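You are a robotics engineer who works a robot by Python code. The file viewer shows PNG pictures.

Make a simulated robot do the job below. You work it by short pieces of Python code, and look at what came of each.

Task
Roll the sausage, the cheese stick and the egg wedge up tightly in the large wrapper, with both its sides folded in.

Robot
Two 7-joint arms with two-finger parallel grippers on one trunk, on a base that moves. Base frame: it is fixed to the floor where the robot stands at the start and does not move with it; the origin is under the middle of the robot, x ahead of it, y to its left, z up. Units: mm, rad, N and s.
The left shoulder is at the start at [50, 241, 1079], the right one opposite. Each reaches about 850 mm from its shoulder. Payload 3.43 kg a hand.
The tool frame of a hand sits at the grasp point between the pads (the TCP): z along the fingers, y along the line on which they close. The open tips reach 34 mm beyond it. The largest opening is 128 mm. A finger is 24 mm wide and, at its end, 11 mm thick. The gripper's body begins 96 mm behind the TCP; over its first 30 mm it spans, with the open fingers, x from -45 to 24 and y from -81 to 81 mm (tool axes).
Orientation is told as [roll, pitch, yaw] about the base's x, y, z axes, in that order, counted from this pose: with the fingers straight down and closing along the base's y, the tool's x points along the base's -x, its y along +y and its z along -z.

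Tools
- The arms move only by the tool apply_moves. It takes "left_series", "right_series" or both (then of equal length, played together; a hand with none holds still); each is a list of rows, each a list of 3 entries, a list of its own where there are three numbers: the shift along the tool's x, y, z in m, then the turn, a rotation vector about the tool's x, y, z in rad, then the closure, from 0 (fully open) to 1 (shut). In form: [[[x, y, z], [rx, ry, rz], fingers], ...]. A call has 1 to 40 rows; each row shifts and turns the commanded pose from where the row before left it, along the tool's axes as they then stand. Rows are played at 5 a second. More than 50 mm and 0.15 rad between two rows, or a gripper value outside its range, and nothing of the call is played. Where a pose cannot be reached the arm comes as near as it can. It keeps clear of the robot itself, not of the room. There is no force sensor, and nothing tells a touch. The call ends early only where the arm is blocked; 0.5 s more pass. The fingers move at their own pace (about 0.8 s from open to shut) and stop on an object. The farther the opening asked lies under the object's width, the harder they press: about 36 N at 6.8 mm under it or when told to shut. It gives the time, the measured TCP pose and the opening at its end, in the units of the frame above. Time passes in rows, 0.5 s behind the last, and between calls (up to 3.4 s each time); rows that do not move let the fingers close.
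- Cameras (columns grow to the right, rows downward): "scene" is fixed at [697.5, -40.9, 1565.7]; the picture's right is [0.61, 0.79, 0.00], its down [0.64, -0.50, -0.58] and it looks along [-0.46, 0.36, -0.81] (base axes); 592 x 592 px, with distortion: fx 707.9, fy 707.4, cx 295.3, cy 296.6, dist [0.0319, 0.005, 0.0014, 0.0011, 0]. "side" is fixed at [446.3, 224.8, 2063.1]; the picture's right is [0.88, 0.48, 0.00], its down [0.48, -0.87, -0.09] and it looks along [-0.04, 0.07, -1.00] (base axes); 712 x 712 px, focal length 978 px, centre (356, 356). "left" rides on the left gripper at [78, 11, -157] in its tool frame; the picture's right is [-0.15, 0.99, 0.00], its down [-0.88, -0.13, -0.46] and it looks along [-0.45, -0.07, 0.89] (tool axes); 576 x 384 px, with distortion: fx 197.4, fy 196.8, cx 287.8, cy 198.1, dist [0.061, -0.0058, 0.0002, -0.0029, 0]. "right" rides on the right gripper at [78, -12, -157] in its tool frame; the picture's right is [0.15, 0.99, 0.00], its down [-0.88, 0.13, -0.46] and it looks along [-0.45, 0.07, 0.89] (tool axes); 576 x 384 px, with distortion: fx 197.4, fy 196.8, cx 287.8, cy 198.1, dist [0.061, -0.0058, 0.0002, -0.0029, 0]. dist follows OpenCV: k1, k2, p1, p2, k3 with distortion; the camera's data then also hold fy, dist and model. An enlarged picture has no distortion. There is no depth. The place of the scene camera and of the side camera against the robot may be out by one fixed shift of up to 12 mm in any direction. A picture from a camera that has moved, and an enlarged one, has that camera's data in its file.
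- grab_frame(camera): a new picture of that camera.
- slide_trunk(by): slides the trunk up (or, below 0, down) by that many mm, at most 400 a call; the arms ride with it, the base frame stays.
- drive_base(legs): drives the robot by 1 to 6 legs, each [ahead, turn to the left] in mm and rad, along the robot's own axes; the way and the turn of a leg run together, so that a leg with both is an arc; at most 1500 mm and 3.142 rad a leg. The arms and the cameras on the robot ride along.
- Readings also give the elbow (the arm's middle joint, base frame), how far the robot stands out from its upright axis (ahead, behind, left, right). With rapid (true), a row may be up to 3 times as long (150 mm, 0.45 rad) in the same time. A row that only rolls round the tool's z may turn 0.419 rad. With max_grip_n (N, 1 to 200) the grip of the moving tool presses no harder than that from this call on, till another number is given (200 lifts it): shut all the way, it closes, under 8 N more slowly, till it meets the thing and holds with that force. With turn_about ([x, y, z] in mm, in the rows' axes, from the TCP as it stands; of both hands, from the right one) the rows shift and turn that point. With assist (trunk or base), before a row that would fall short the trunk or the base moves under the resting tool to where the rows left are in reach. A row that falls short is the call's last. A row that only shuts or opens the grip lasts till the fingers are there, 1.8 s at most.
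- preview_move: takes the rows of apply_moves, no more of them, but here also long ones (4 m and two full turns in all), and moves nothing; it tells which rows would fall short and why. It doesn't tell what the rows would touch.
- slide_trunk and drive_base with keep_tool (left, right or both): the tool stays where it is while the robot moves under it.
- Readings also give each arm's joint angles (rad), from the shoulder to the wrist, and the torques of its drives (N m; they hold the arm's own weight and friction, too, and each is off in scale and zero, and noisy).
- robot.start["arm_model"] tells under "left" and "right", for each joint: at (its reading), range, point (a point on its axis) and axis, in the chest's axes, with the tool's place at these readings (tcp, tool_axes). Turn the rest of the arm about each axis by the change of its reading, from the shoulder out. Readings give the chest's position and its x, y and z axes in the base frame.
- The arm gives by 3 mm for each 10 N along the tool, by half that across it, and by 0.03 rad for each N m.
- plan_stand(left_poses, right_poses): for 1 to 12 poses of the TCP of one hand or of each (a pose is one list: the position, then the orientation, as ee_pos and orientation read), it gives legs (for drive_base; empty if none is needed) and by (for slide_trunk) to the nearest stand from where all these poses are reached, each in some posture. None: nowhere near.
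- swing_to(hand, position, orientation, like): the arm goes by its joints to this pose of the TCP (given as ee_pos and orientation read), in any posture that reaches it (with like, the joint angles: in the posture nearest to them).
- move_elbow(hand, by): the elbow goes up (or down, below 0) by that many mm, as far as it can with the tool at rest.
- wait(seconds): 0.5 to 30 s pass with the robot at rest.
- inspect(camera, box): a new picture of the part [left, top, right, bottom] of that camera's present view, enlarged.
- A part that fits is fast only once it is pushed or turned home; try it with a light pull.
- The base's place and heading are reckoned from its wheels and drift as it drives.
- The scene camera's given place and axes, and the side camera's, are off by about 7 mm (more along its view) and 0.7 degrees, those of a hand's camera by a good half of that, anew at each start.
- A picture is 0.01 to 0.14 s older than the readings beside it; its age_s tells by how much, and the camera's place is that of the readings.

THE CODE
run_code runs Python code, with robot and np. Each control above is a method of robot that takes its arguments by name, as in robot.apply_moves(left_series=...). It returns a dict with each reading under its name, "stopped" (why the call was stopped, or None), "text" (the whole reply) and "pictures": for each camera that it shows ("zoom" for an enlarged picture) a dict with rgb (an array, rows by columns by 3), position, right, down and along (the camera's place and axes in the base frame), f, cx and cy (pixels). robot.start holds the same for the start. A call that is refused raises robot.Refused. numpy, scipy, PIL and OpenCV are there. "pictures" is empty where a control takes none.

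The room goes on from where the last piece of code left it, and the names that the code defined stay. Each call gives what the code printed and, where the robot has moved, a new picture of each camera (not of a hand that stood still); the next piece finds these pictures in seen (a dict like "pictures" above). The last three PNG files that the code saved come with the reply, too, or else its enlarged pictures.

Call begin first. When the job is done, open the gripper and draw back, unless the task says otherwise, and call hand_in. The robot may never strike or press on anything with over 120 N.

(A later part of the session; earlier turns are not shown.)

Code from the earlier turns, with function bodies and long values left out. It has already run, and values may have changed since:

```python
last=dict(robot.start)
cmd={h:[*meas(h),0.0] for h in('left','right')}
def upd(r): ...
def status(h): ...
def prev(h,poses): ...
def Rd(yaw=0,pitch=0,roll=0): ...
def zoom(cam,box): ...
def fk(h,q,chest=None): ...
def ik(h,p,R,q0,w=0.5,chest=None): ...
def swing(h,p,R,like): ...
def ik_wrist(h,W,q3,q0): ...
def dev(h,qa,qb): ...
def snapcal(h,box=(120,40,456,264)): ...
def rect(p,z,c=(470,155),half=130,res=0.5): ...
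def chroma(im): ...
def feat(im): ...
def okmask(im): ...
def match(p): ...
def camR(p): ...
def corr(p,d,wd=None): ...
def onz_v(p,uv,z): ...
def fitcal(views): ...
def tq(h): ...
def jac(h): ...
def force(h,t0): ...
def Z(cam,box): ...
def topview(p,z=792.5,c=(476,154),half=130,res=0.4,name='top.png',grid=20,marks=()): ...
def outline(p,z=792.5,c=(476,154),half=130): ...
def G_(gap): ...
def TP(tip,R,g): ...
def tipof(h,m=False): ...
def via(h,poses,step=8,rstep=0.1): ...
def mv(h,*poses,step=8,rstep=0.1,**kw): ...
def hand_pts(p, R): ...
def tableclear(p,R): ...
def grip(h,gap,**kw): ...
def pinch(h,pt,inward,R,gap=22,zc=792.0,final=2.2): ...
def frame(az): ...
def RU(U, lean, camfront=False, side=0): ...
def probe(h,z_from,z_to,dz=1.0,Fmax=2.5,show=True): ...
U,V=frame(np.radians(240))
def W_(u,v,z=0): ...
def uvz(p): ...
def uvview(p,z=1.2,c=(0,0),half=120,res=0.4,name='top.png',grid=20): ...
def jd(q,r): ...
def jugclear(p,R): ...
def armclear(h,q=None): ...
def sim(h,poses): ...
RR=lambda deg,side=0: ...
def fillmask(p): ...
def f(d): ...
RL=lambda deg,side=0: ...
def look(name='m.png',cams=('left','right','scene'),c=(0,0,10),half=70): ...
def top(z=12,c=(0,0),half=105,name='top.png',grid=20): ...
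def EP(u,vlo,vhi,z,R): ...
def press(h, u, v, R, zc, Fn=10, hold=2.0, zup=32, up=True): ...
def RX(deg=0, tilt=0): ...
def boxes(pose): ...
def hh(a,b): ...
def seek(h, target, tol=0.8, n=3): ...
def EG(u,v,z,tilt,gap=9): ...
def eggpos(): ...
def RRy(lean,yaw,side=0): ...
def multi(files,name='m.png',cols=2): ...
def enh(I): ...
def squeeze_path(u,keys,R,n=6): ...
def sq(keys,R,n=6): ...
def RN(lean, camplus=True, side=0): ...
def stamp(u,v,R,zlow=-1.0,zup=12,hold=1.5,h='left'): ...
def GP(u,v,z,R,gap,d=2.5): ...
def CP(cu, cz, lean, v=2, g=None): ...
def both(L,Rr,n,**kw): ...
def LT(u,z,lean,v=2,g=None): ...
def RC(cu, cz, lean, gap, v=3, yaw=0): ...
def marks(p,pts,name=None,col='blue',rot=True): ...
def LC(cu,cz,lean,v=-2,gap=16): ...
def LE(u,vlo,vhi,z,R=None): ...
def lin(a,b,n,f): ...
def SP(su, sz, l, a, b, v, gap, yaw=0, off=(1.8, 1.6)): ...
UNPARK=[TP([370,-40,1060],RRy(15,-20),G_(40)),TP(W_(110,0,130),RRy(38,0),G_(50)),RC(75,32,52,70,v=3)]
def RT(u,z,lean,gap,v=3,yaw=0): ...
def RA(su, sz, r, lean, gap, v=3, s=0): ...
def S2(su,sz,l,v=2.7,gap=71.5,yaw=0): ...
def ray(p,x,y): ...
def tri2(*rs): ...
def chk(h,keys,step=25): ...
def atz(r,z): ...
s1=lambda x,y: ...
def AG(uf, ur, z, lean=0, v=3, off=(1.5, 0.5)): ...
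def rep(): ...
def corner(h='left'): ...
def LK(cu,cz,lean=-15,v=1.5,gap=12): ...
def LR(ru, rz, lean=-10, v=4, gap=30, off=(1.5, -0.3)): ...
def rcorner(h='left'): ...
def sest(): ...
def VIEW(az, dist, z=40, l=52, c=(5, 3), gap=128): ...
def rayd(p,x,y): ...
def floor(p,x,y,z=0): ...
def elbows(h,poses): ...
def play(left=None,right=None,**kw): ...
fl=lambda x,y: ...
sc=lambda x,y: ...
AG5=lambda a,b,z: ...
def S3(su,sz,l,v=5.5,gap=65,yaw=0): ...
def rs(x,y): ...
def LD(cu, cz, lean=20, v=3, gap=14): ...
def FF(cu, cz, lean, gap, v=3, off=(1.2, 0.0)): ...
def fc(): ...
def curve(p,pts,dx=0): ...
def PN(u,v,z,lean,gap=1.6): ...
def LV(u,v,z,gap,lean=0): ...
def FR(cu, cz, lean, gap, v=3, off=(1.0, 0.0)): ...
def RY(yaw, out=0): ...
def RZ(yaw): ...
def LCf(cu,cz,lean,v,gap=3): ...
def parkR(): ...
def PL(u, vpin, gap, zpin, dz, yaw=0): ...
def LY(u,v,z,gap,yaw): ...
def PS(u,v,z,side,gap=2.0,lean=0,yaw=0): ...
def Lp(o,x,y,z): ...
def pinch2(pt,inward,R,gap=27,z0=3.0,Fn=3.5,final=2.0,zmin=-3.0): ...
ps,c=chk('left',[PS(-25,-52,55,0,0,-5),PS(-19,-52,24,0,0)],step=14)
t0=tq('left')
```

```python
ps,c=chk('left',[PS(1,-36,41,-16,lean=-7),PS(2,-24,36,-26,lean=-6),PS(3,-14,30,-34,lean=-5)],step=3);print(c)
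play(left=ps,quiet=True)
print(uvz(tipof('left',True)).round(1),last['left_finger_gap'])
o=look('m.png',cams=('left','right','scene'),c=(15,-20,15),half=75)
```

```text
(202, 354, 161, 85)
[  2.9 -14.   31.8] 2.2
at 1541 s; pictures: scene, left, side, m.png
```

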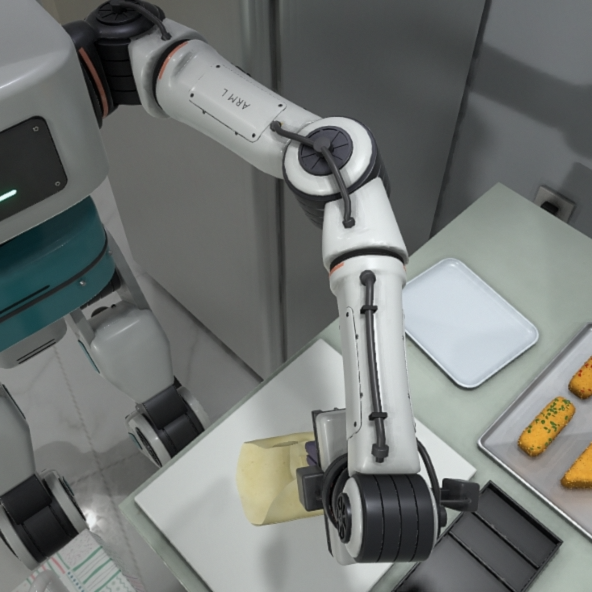

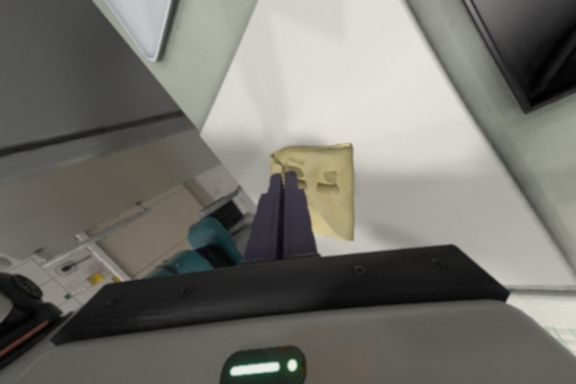

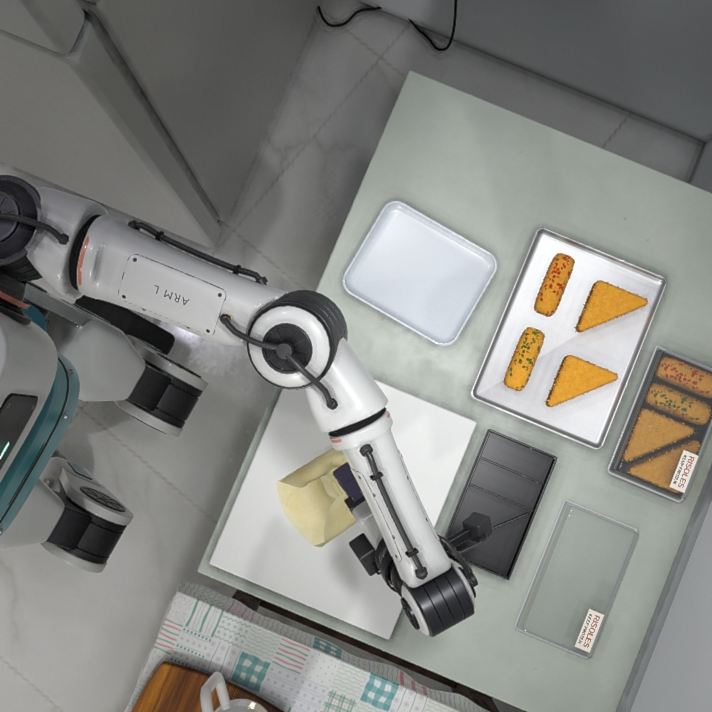

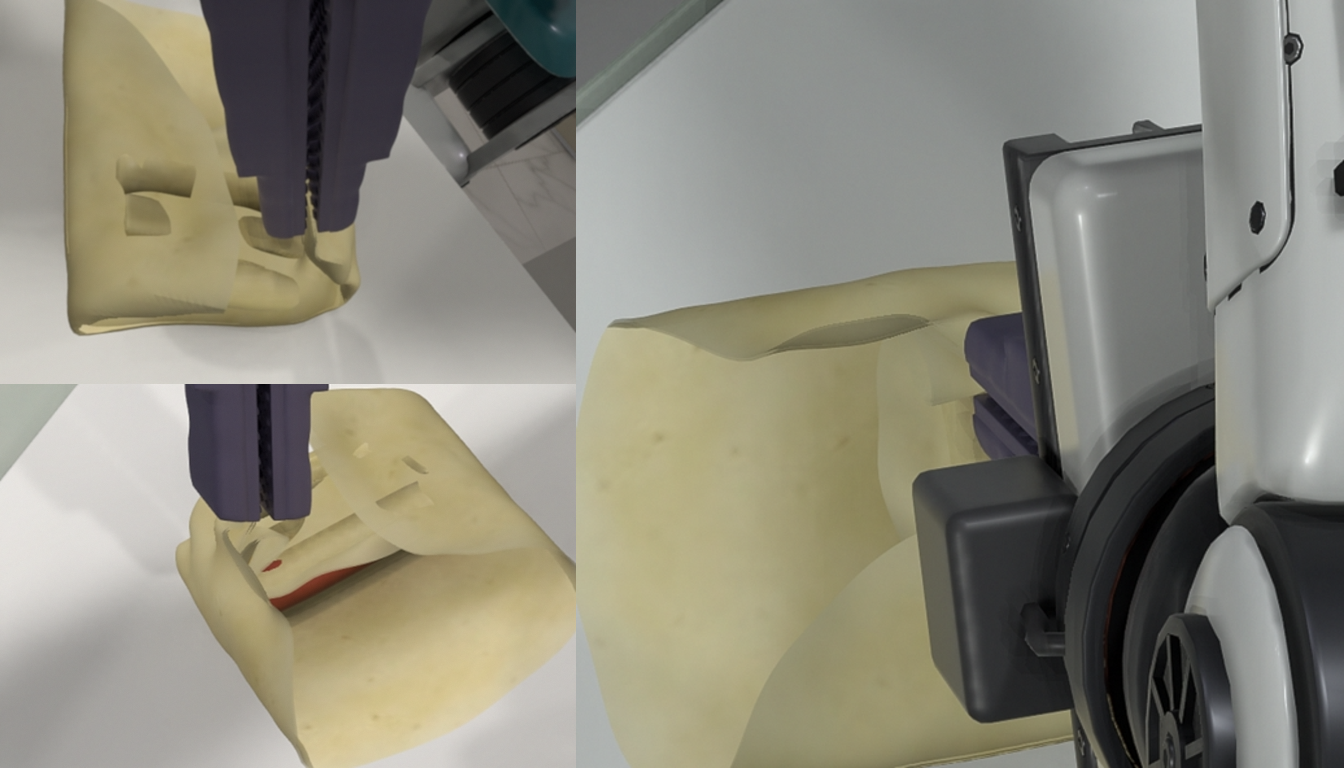

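```python
ps,c=chk('right',UNPARK[:1]+[RC(110,70,42,2,v=-35,yaw=-3),RC(60,42,45,0,v=-48,yaw=-3)],step=20);print(c)
assert c[0]>15 and c[1]>10 and c[2]>12
play(right=ps,quiet=True)
ps,c=chk('right',[RC(56,24,45,0,v=-44,yaw=-3),RC(54,12,45,0,v=-35,yaw=-3)],step=3);print(c)
assert c[0]>15 and c[1]>6 and c[2]>12
play(right=ps,quiet=True)
t=top(z=6,c=(30,0),half=90,name='top.png')
o=look('m.png',cams=('left','right','scene'),c=(35,-25,10),half=70)
```

```text
(88, 33, 63, 100)
(73, 24, 77, 70)
at 1550 s; pictures: scene, right, side, top.png, m.png
```

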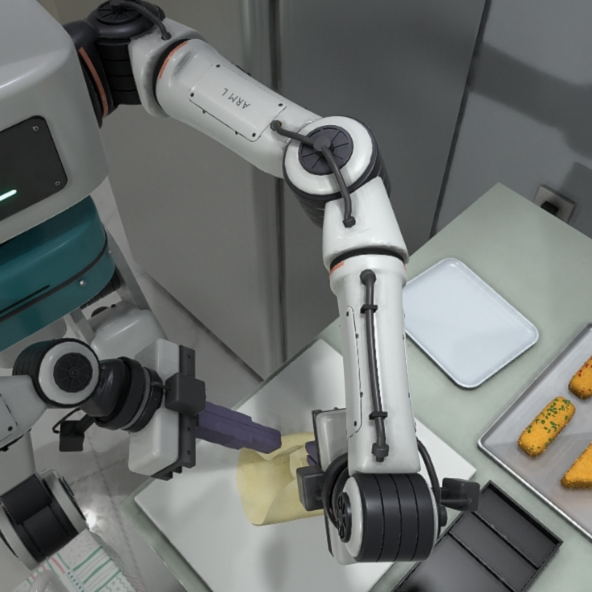

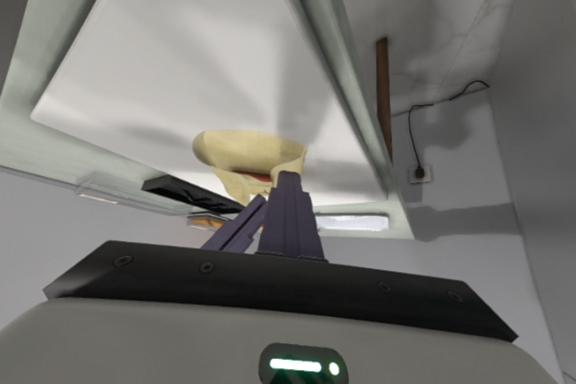

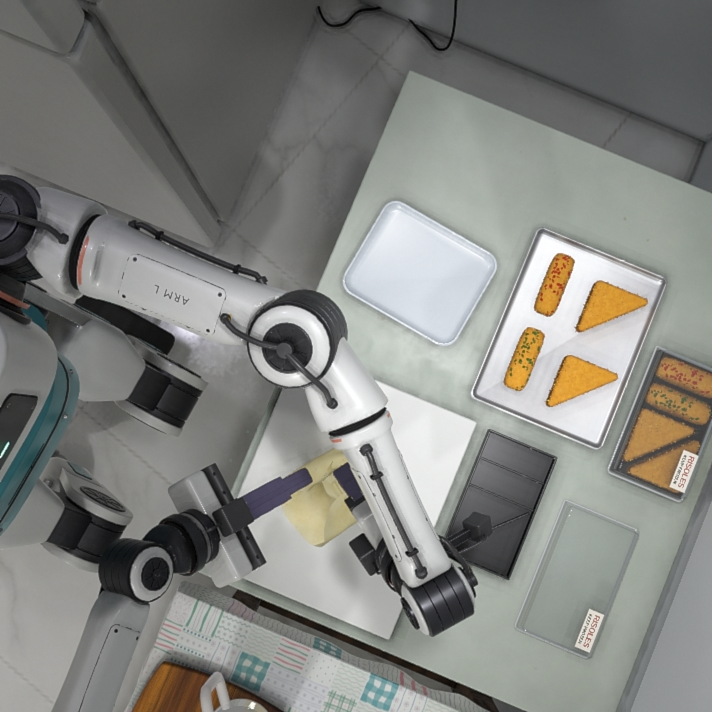

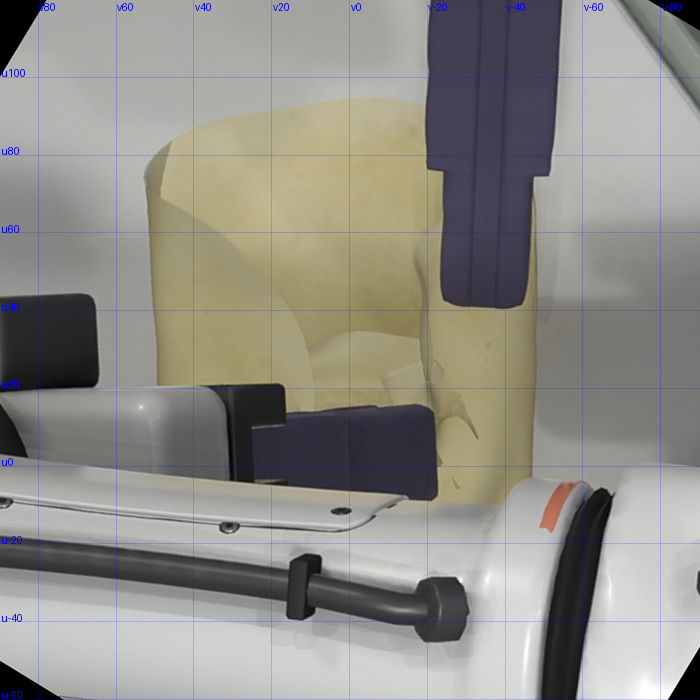

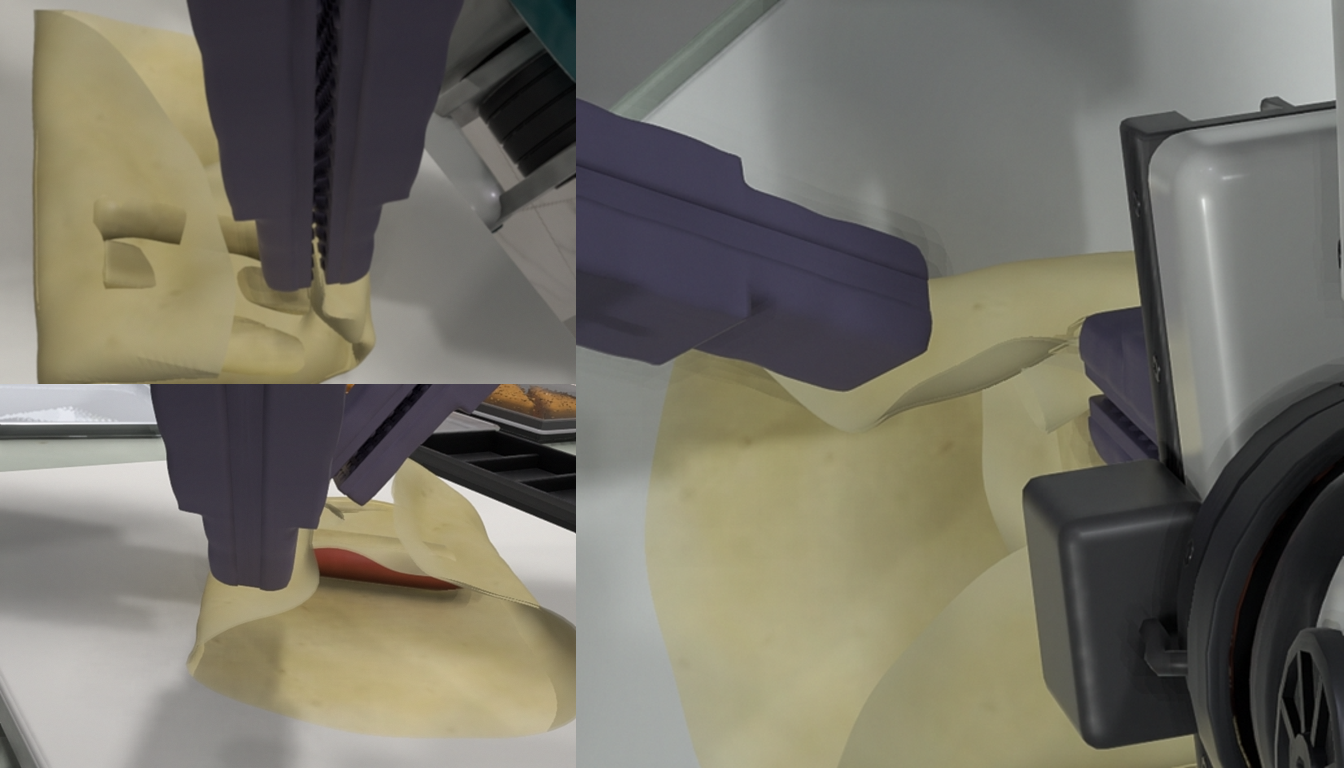

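```python
t0=tq('right')
mv('right',RC(53,8,45,0,v=-29,yaw=-3),RC(53,3,45,0,v=-27,yaw=-3),RC(53,-1.5,45,0,v=-27,yaw=-3),step=2,quiet=True)
print(uvz(tipof('right',True)).round(1),force('right',t0).round(1));upd(robot.wait(seconds=1.0))
t=top(z=6,c=(30,0),half=90,name='top.png')
o=look('m.png',cams=('left','right','scene'),c=(35,-25,10),half=70)
```

```text
[ 46.2 -25.4  12.5] [-0.5 -2.  -2.1]
at 1554 s; pictures: scene, right, side, top.png, m.png
```

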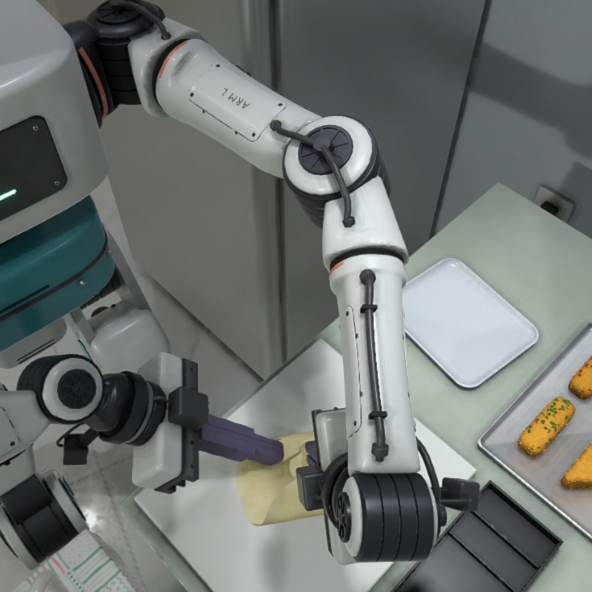

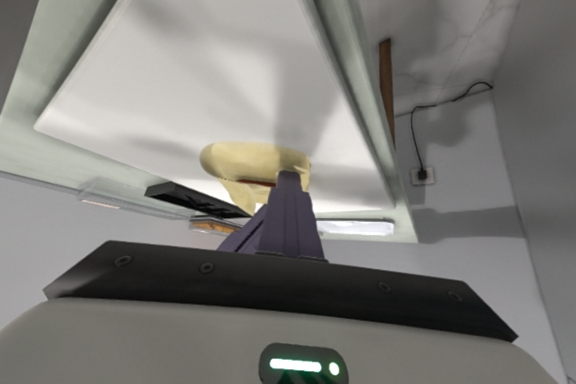

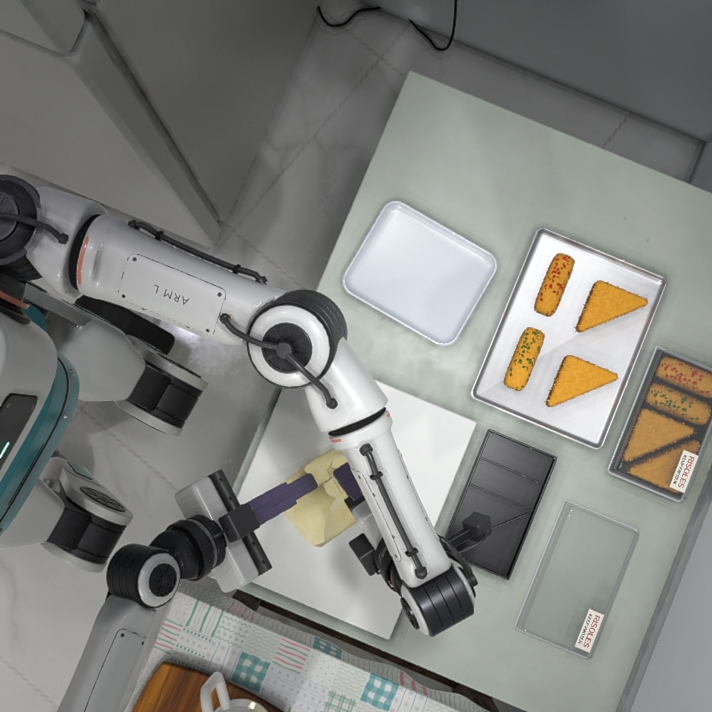

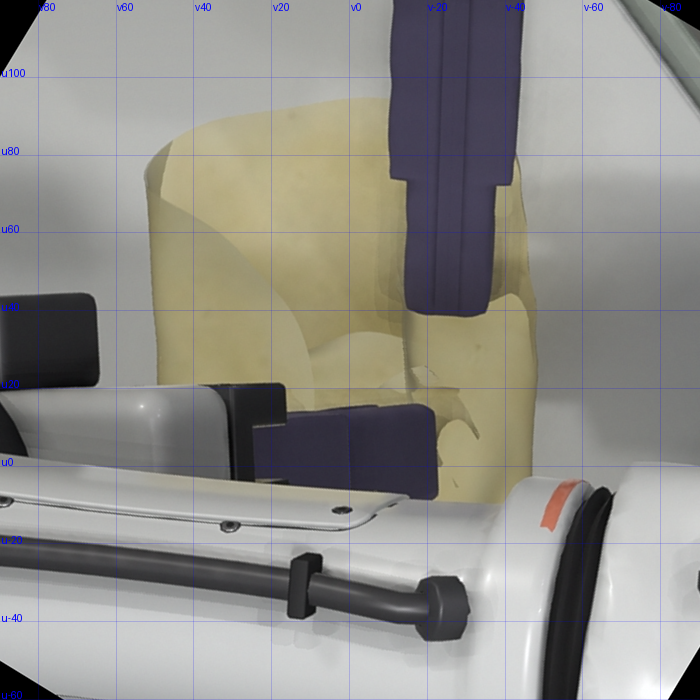

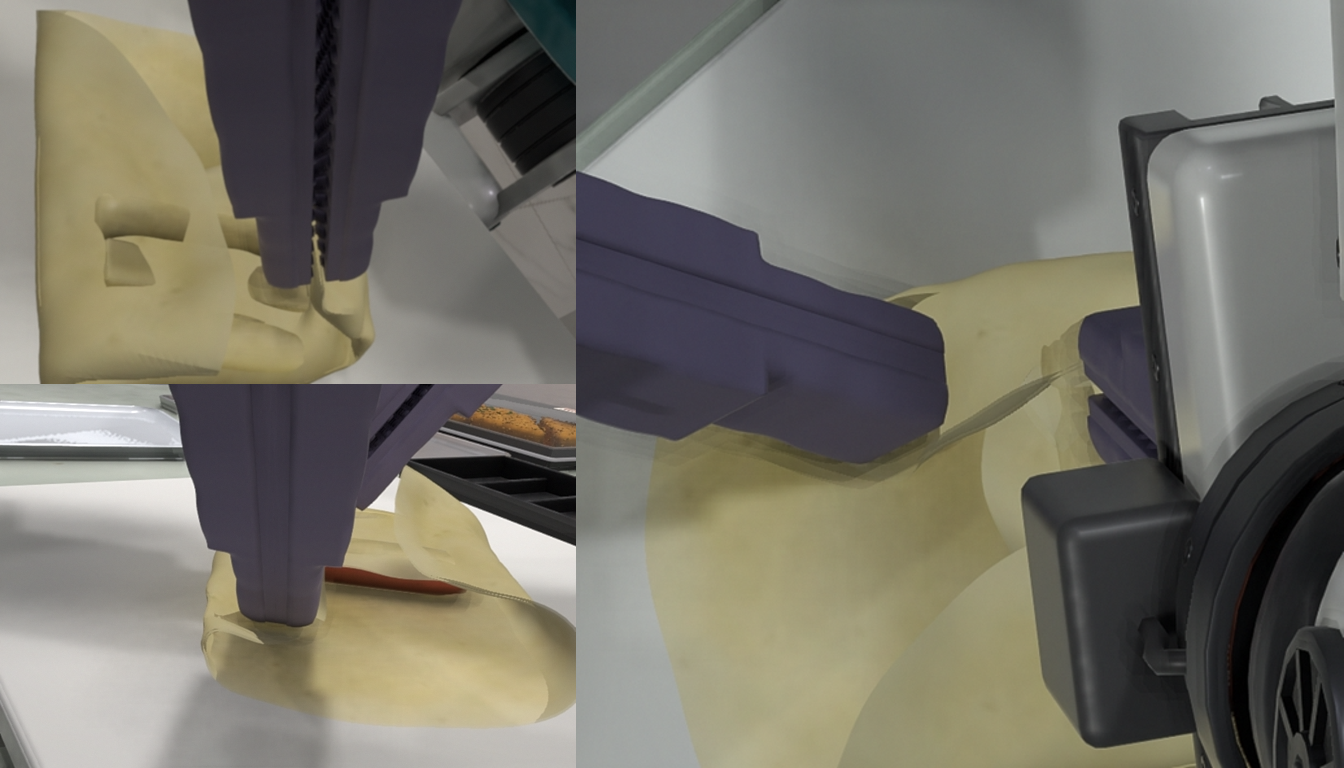

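```python
mv('right',RC(53,-2.8,45,0,v=-27,yaw=-3),step=2,quiet=True);print(force('right',t0).round(1))
mv('left',PS(2,-9,27,-38,lean=-5),step=2,quiet=True);upd(robot.wait(seconds=1.0))
play(left=[PS(2,-9-0.39*(g-2),27+0.31*(g-2),-38,g,lean=-5) for g in(5,8,11,11)],quiet=True)
mv('left',PS(2,-4,38,-38,11,lean=-5),PS(0,6,52,-34,11,lean=-8),step=3,quiet=True)
ps,c=chk('left',[PS(-35,5,72,-15,25,-15),PS(-90,-20,70,0,25,-28)],step=14);print(c);play(left=ps,quiet=True)
t=top(z=12,c=(25,0),half=90,name='top.png')
o=look('m.png',cams=('left','right','scene'),c=(10,-10,12),half=70)
```

```text
[ 0.2 -0.5 -5.4]
(245, 60, 185, 121)
at 1562 s; pictures: scene, left, side, top.png, m.png
```

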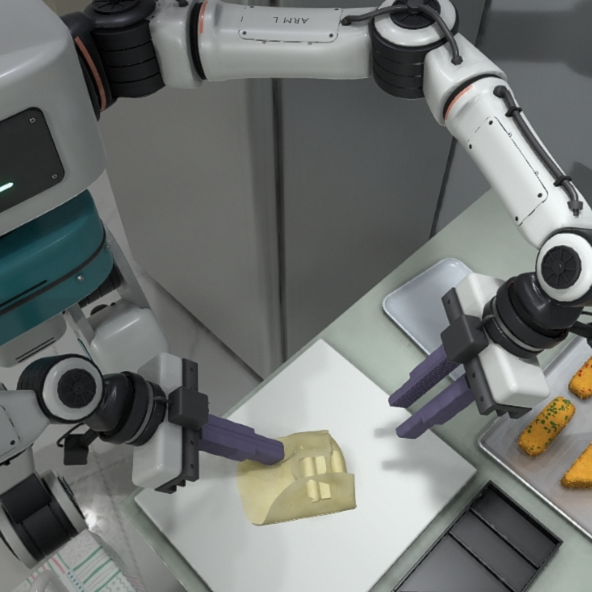

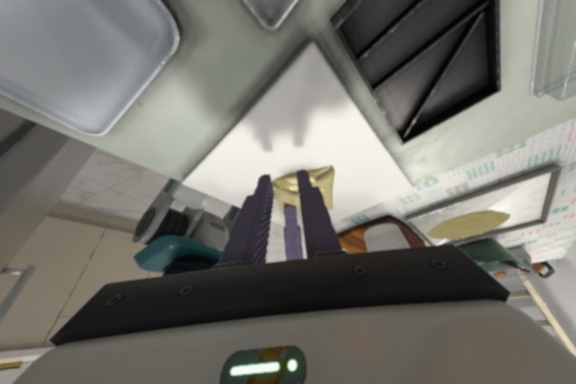

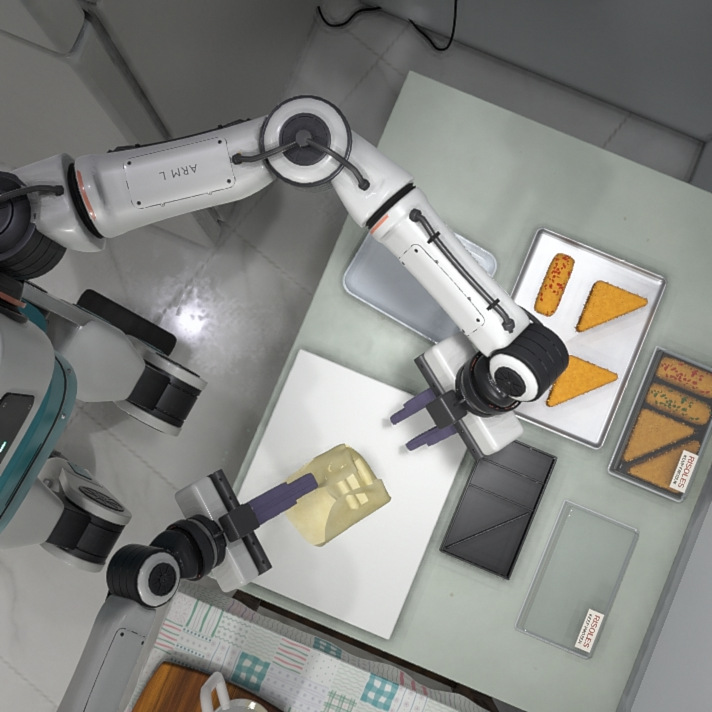

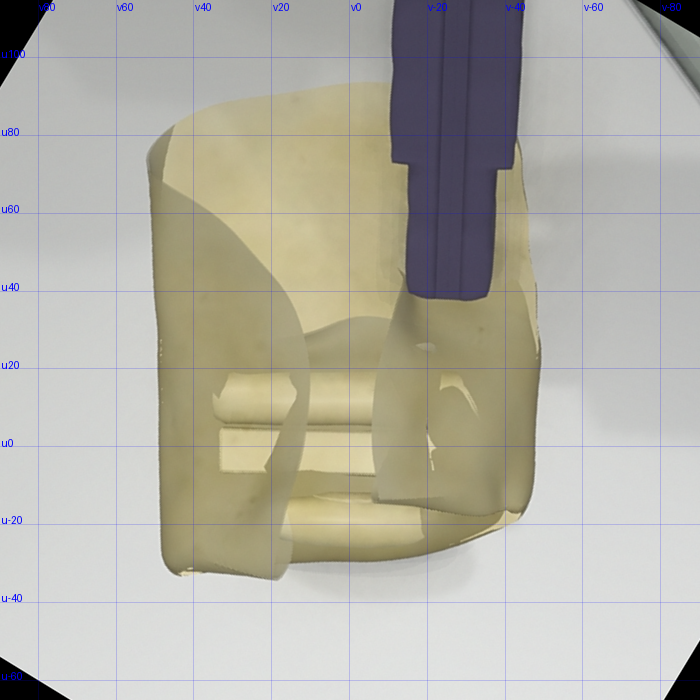

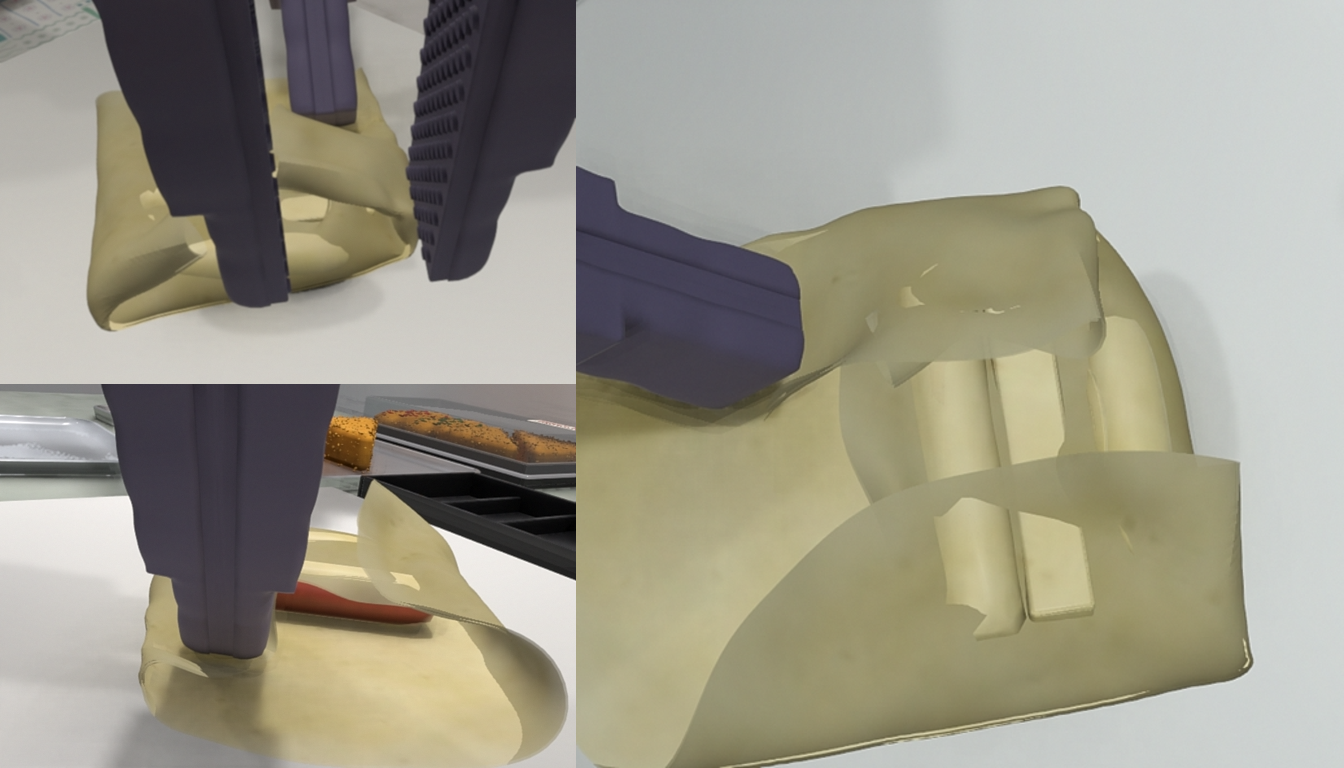

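```python
def RI(cu,cz,lean,gap,vin,dz,sgn,yaw=-3):
    # right: the inner finger's pad plane at v=vin, its low corner at (cu,cz); the outer finger lies toward sgn*V, dz higher
    best=None
    s=np.degrees(np.arcsin(np.clip(dz/(gap+11),-.4,.4)))
    for side in(s,-s):
        R=RRy(lean,yaw,side);y=R[:,1]*np.sign(R[:,1]@V)*sgn
        if best is None or y[2]*np.sign(dz+1e-9)>best[0]: best=(y[2]*np.sign(dz+1e-9),R,y)
    _,R,y=best
    x=R[:,0]*(-np.sign(R[2,0]))   # toward the low corner
    return TP(W_(cu,vin,cz)-12*x+y*gap/2,R,G_(gap))
print(uvz(tipof('right')).round(1),uvz(RI(53,-2.8,45,0,-27,0,-1)[0]+34*RI(53,-2.8,45,0,-27,0,-1)[1][:,2]).round(1))
ps=[RI(53,-2.5,45,g,-27,dz,-1) for g,dz in[(0,.5),(0,1),(3,1.5),(5,1.7),(7,1.8),(9,1.8),(11,1.8),(12,1.8),(12,1.2),(12,0.5),(12,0),(12,0)]]
print(min(hh(tuple(cmd['left']),p) for p in ps),sim('right',ps)[0])
play(right=ps,quiet=True);mv('right',RI(53,-3.8,45,12,-27,-0.3,-1),step=1,quiet=True);print(uvz(tipof('right',True)).round(1),force('right',t0).round(1),last['right_finger_gap']);upd(robot.wait(seconds=1.0))
t=top(z=6,c=(25,0),half=90,name='top.png')
o=look('m.png',cams=('left','right','scene'),c=(35,-20,8),half=60)
```

```text
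[ 44.5 -27.    5.7] [ 44.5 -26.6   5.7]
128.91190153975938 50
[ 44.  -31.9  12.2] [-1.4 -2.4 -6.8] 11.0
at 1568 s; pictures: scene, right, side, top.png, m.png
```

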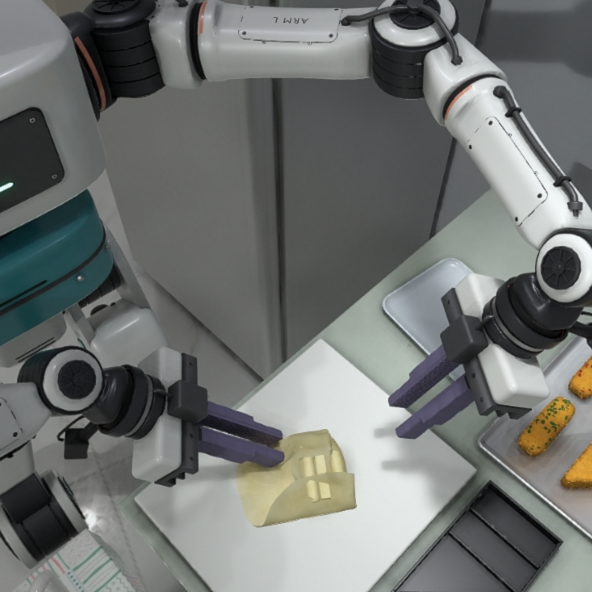

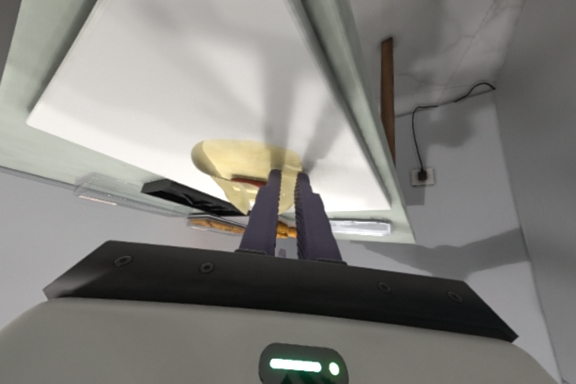

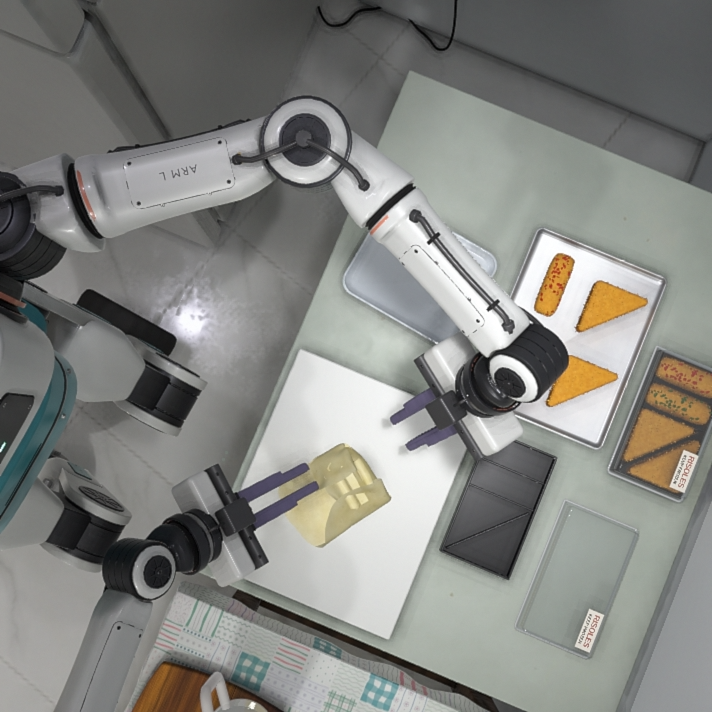

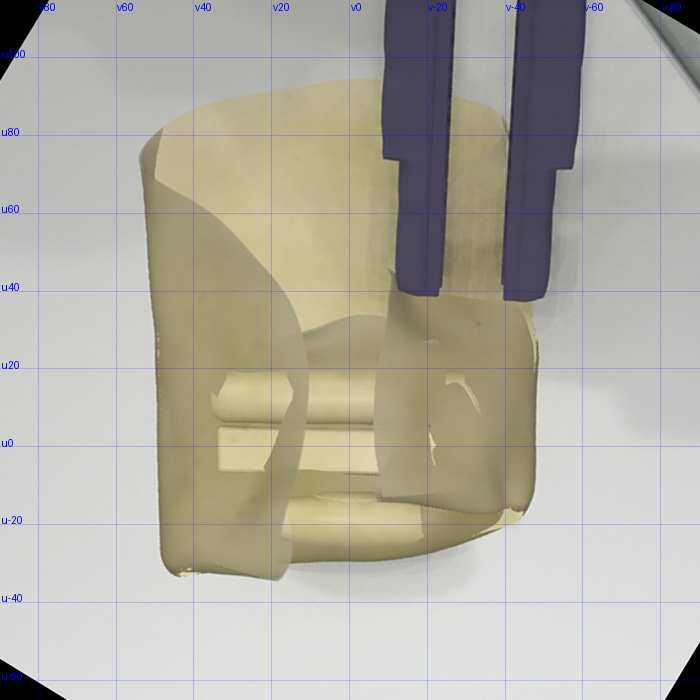

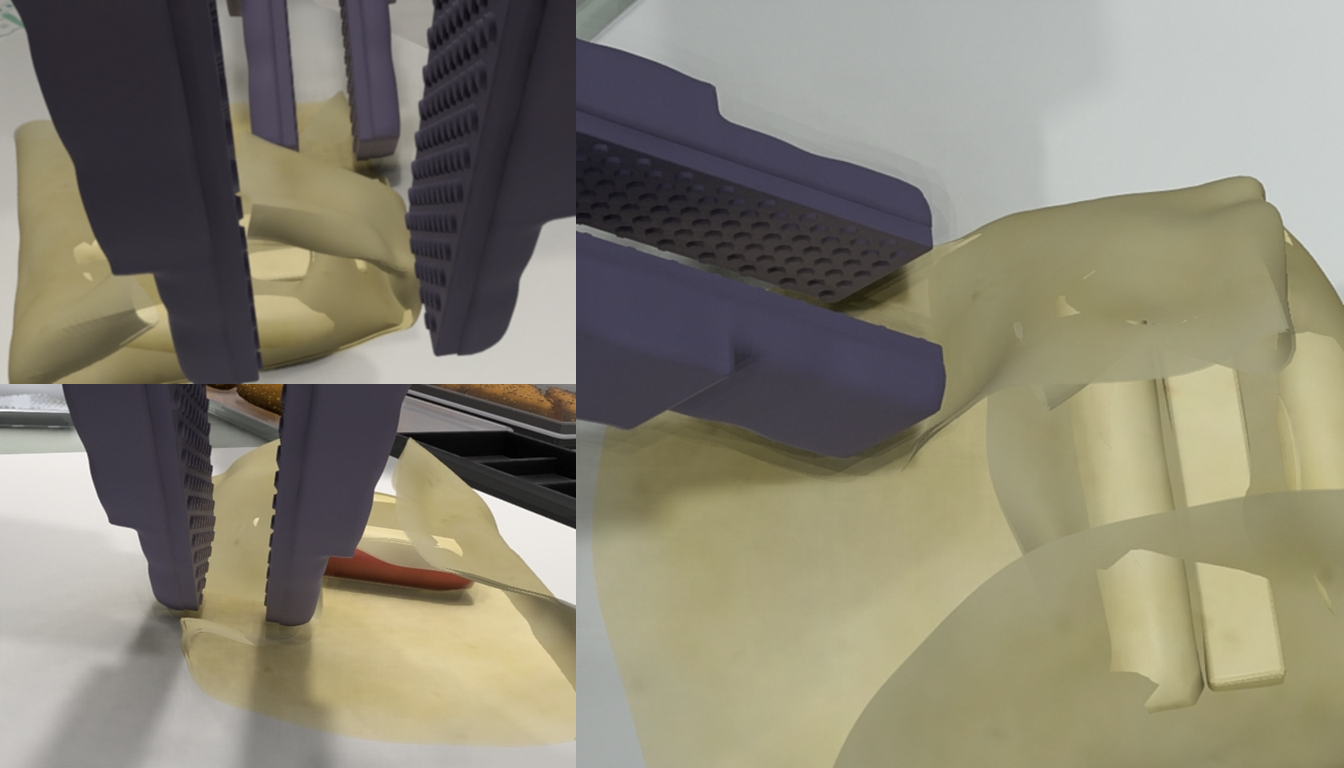

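```python
mv('right',RI(53,6,45,12,-27,0,-1),RI(56,35,45,12,-27,0,-1),step=3,quiet=True)
ps,c=chk('right',[RC(60,45,43,0,v=20,yaw=-10),RC(53,30,43,0,v=52,yaw=-18)],step=10);print(c)
ps2,c2=chk('right',[RC(60,45,43,0,v=20,yaw=-10),RC(53,30,43,0,v=52,yaw=-18),RC(52,11,43,0,v=50,yaw=-18),RC(52,0,43,0,v=22,yaw=-10)],step=10);print(c2)
t=top(z=10,c=(25,0),half=90,name='top.png')
o=look('m.png',cams=('left','right','scene'),c=(25,-5,10),half=70)
```

```text
(63, 120, 41, 94)
(49, 120, 41, 64)
at 1571 s; pictures: scene, right, side, top.png, m.png
```

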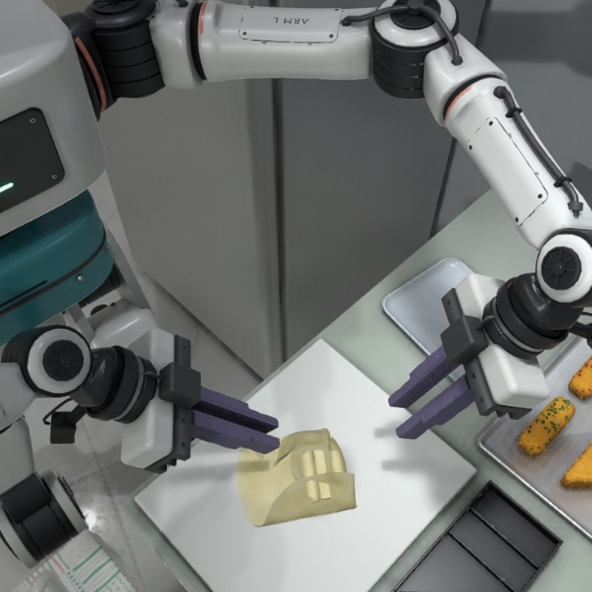

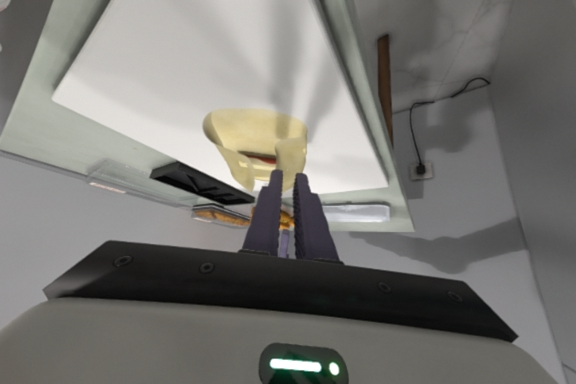

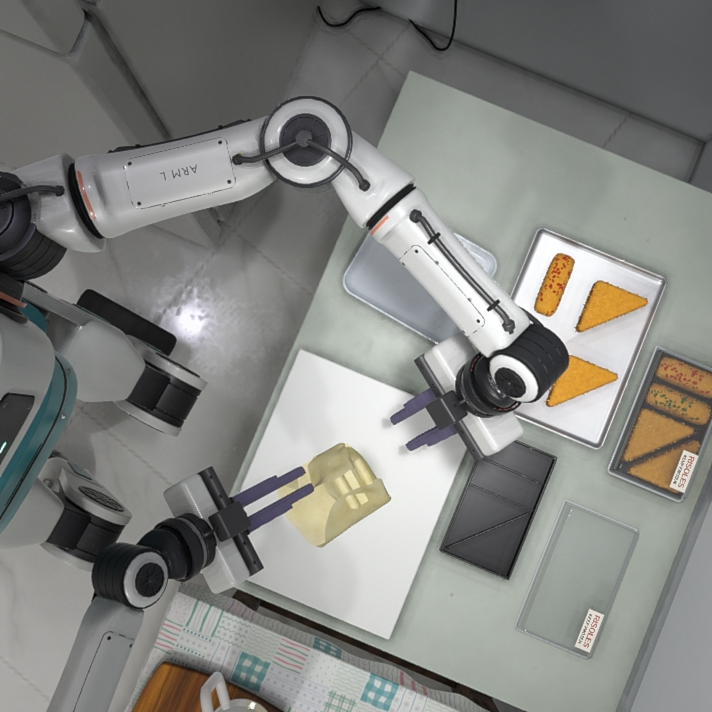

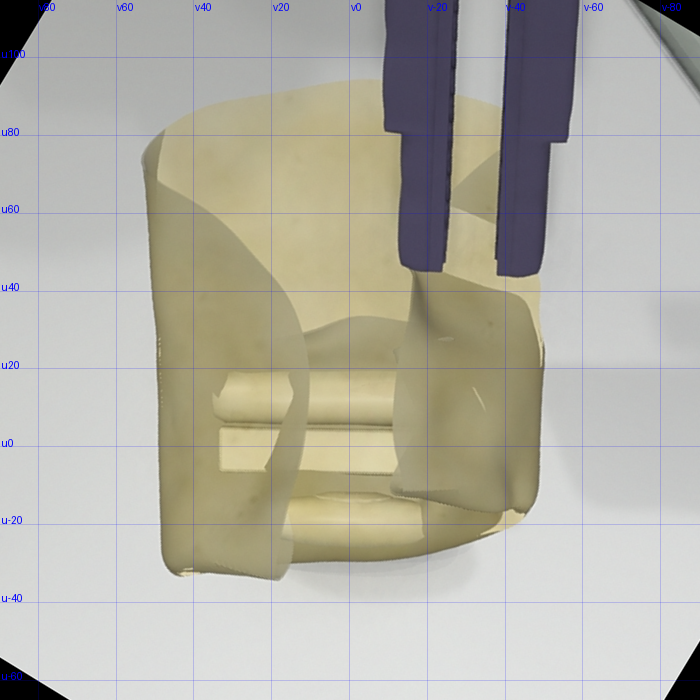

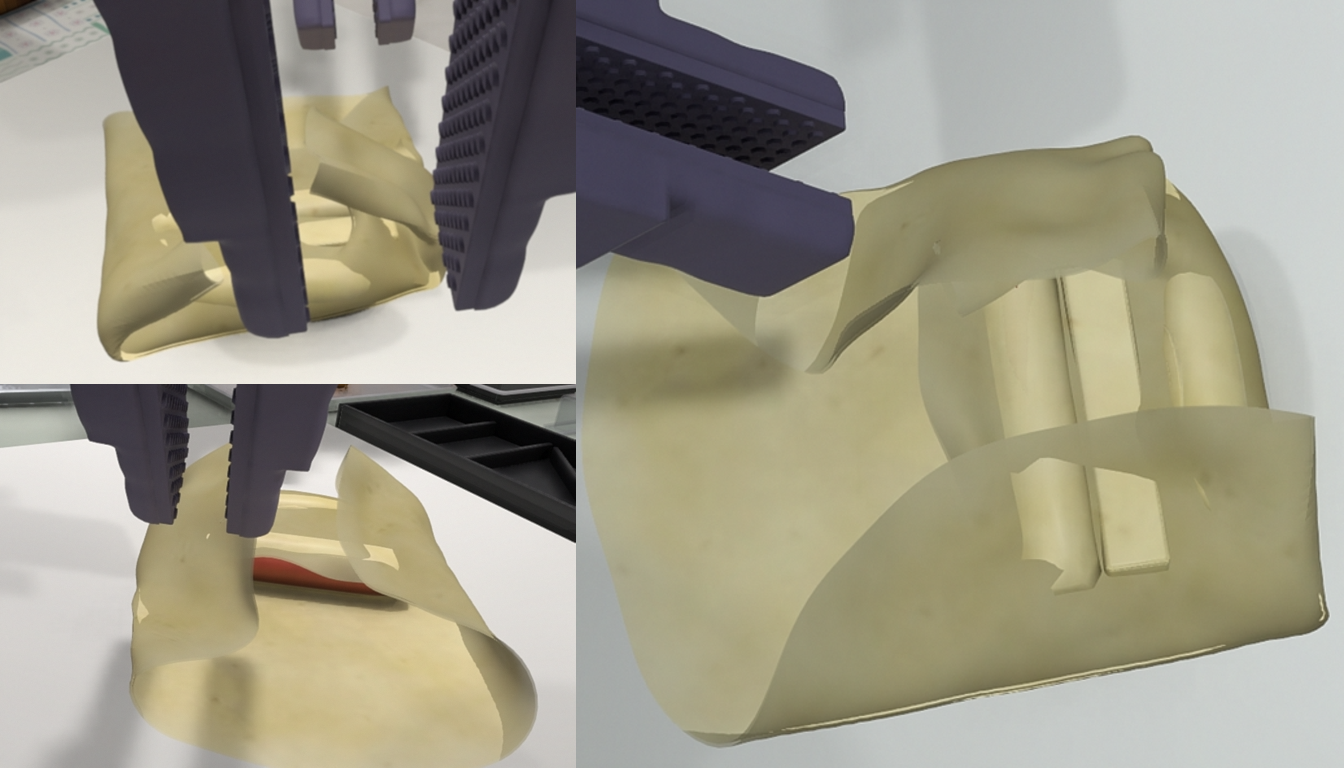

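```python
play(right=ps,quiet=True)
ps,c=chk('right',[RC(52,12,43,0,v=51,yaw=-18),RC(51,8,43,0,v=40,yaw=-15),RC(50,6,43,0,v=22,yaw=-10),RC(50,2,43,0,v=19,yaw=-10)],step=2.5);print(c);play(right=ps,quiet=True)
t0=tq('right');mv('right',RC(50,-2.5,43,0,v=19,yaw=-10),step=2,quiet=True);print(uvz(tipof('right',True)).round(1),force('right',t0).round(1))
t=top(z=8,c=(25,0),half=90,name='top.png')
o=look('m.png',cams=('left','right','scene'),c=(25,10,10),half=70)
```

```text
(51, 123, 41, 66)
[42.6 19.5 10.1] [ 1.3  1.5 -5.7]
at 1579 s; pictures: scene, right, side, top.png, m.png
```

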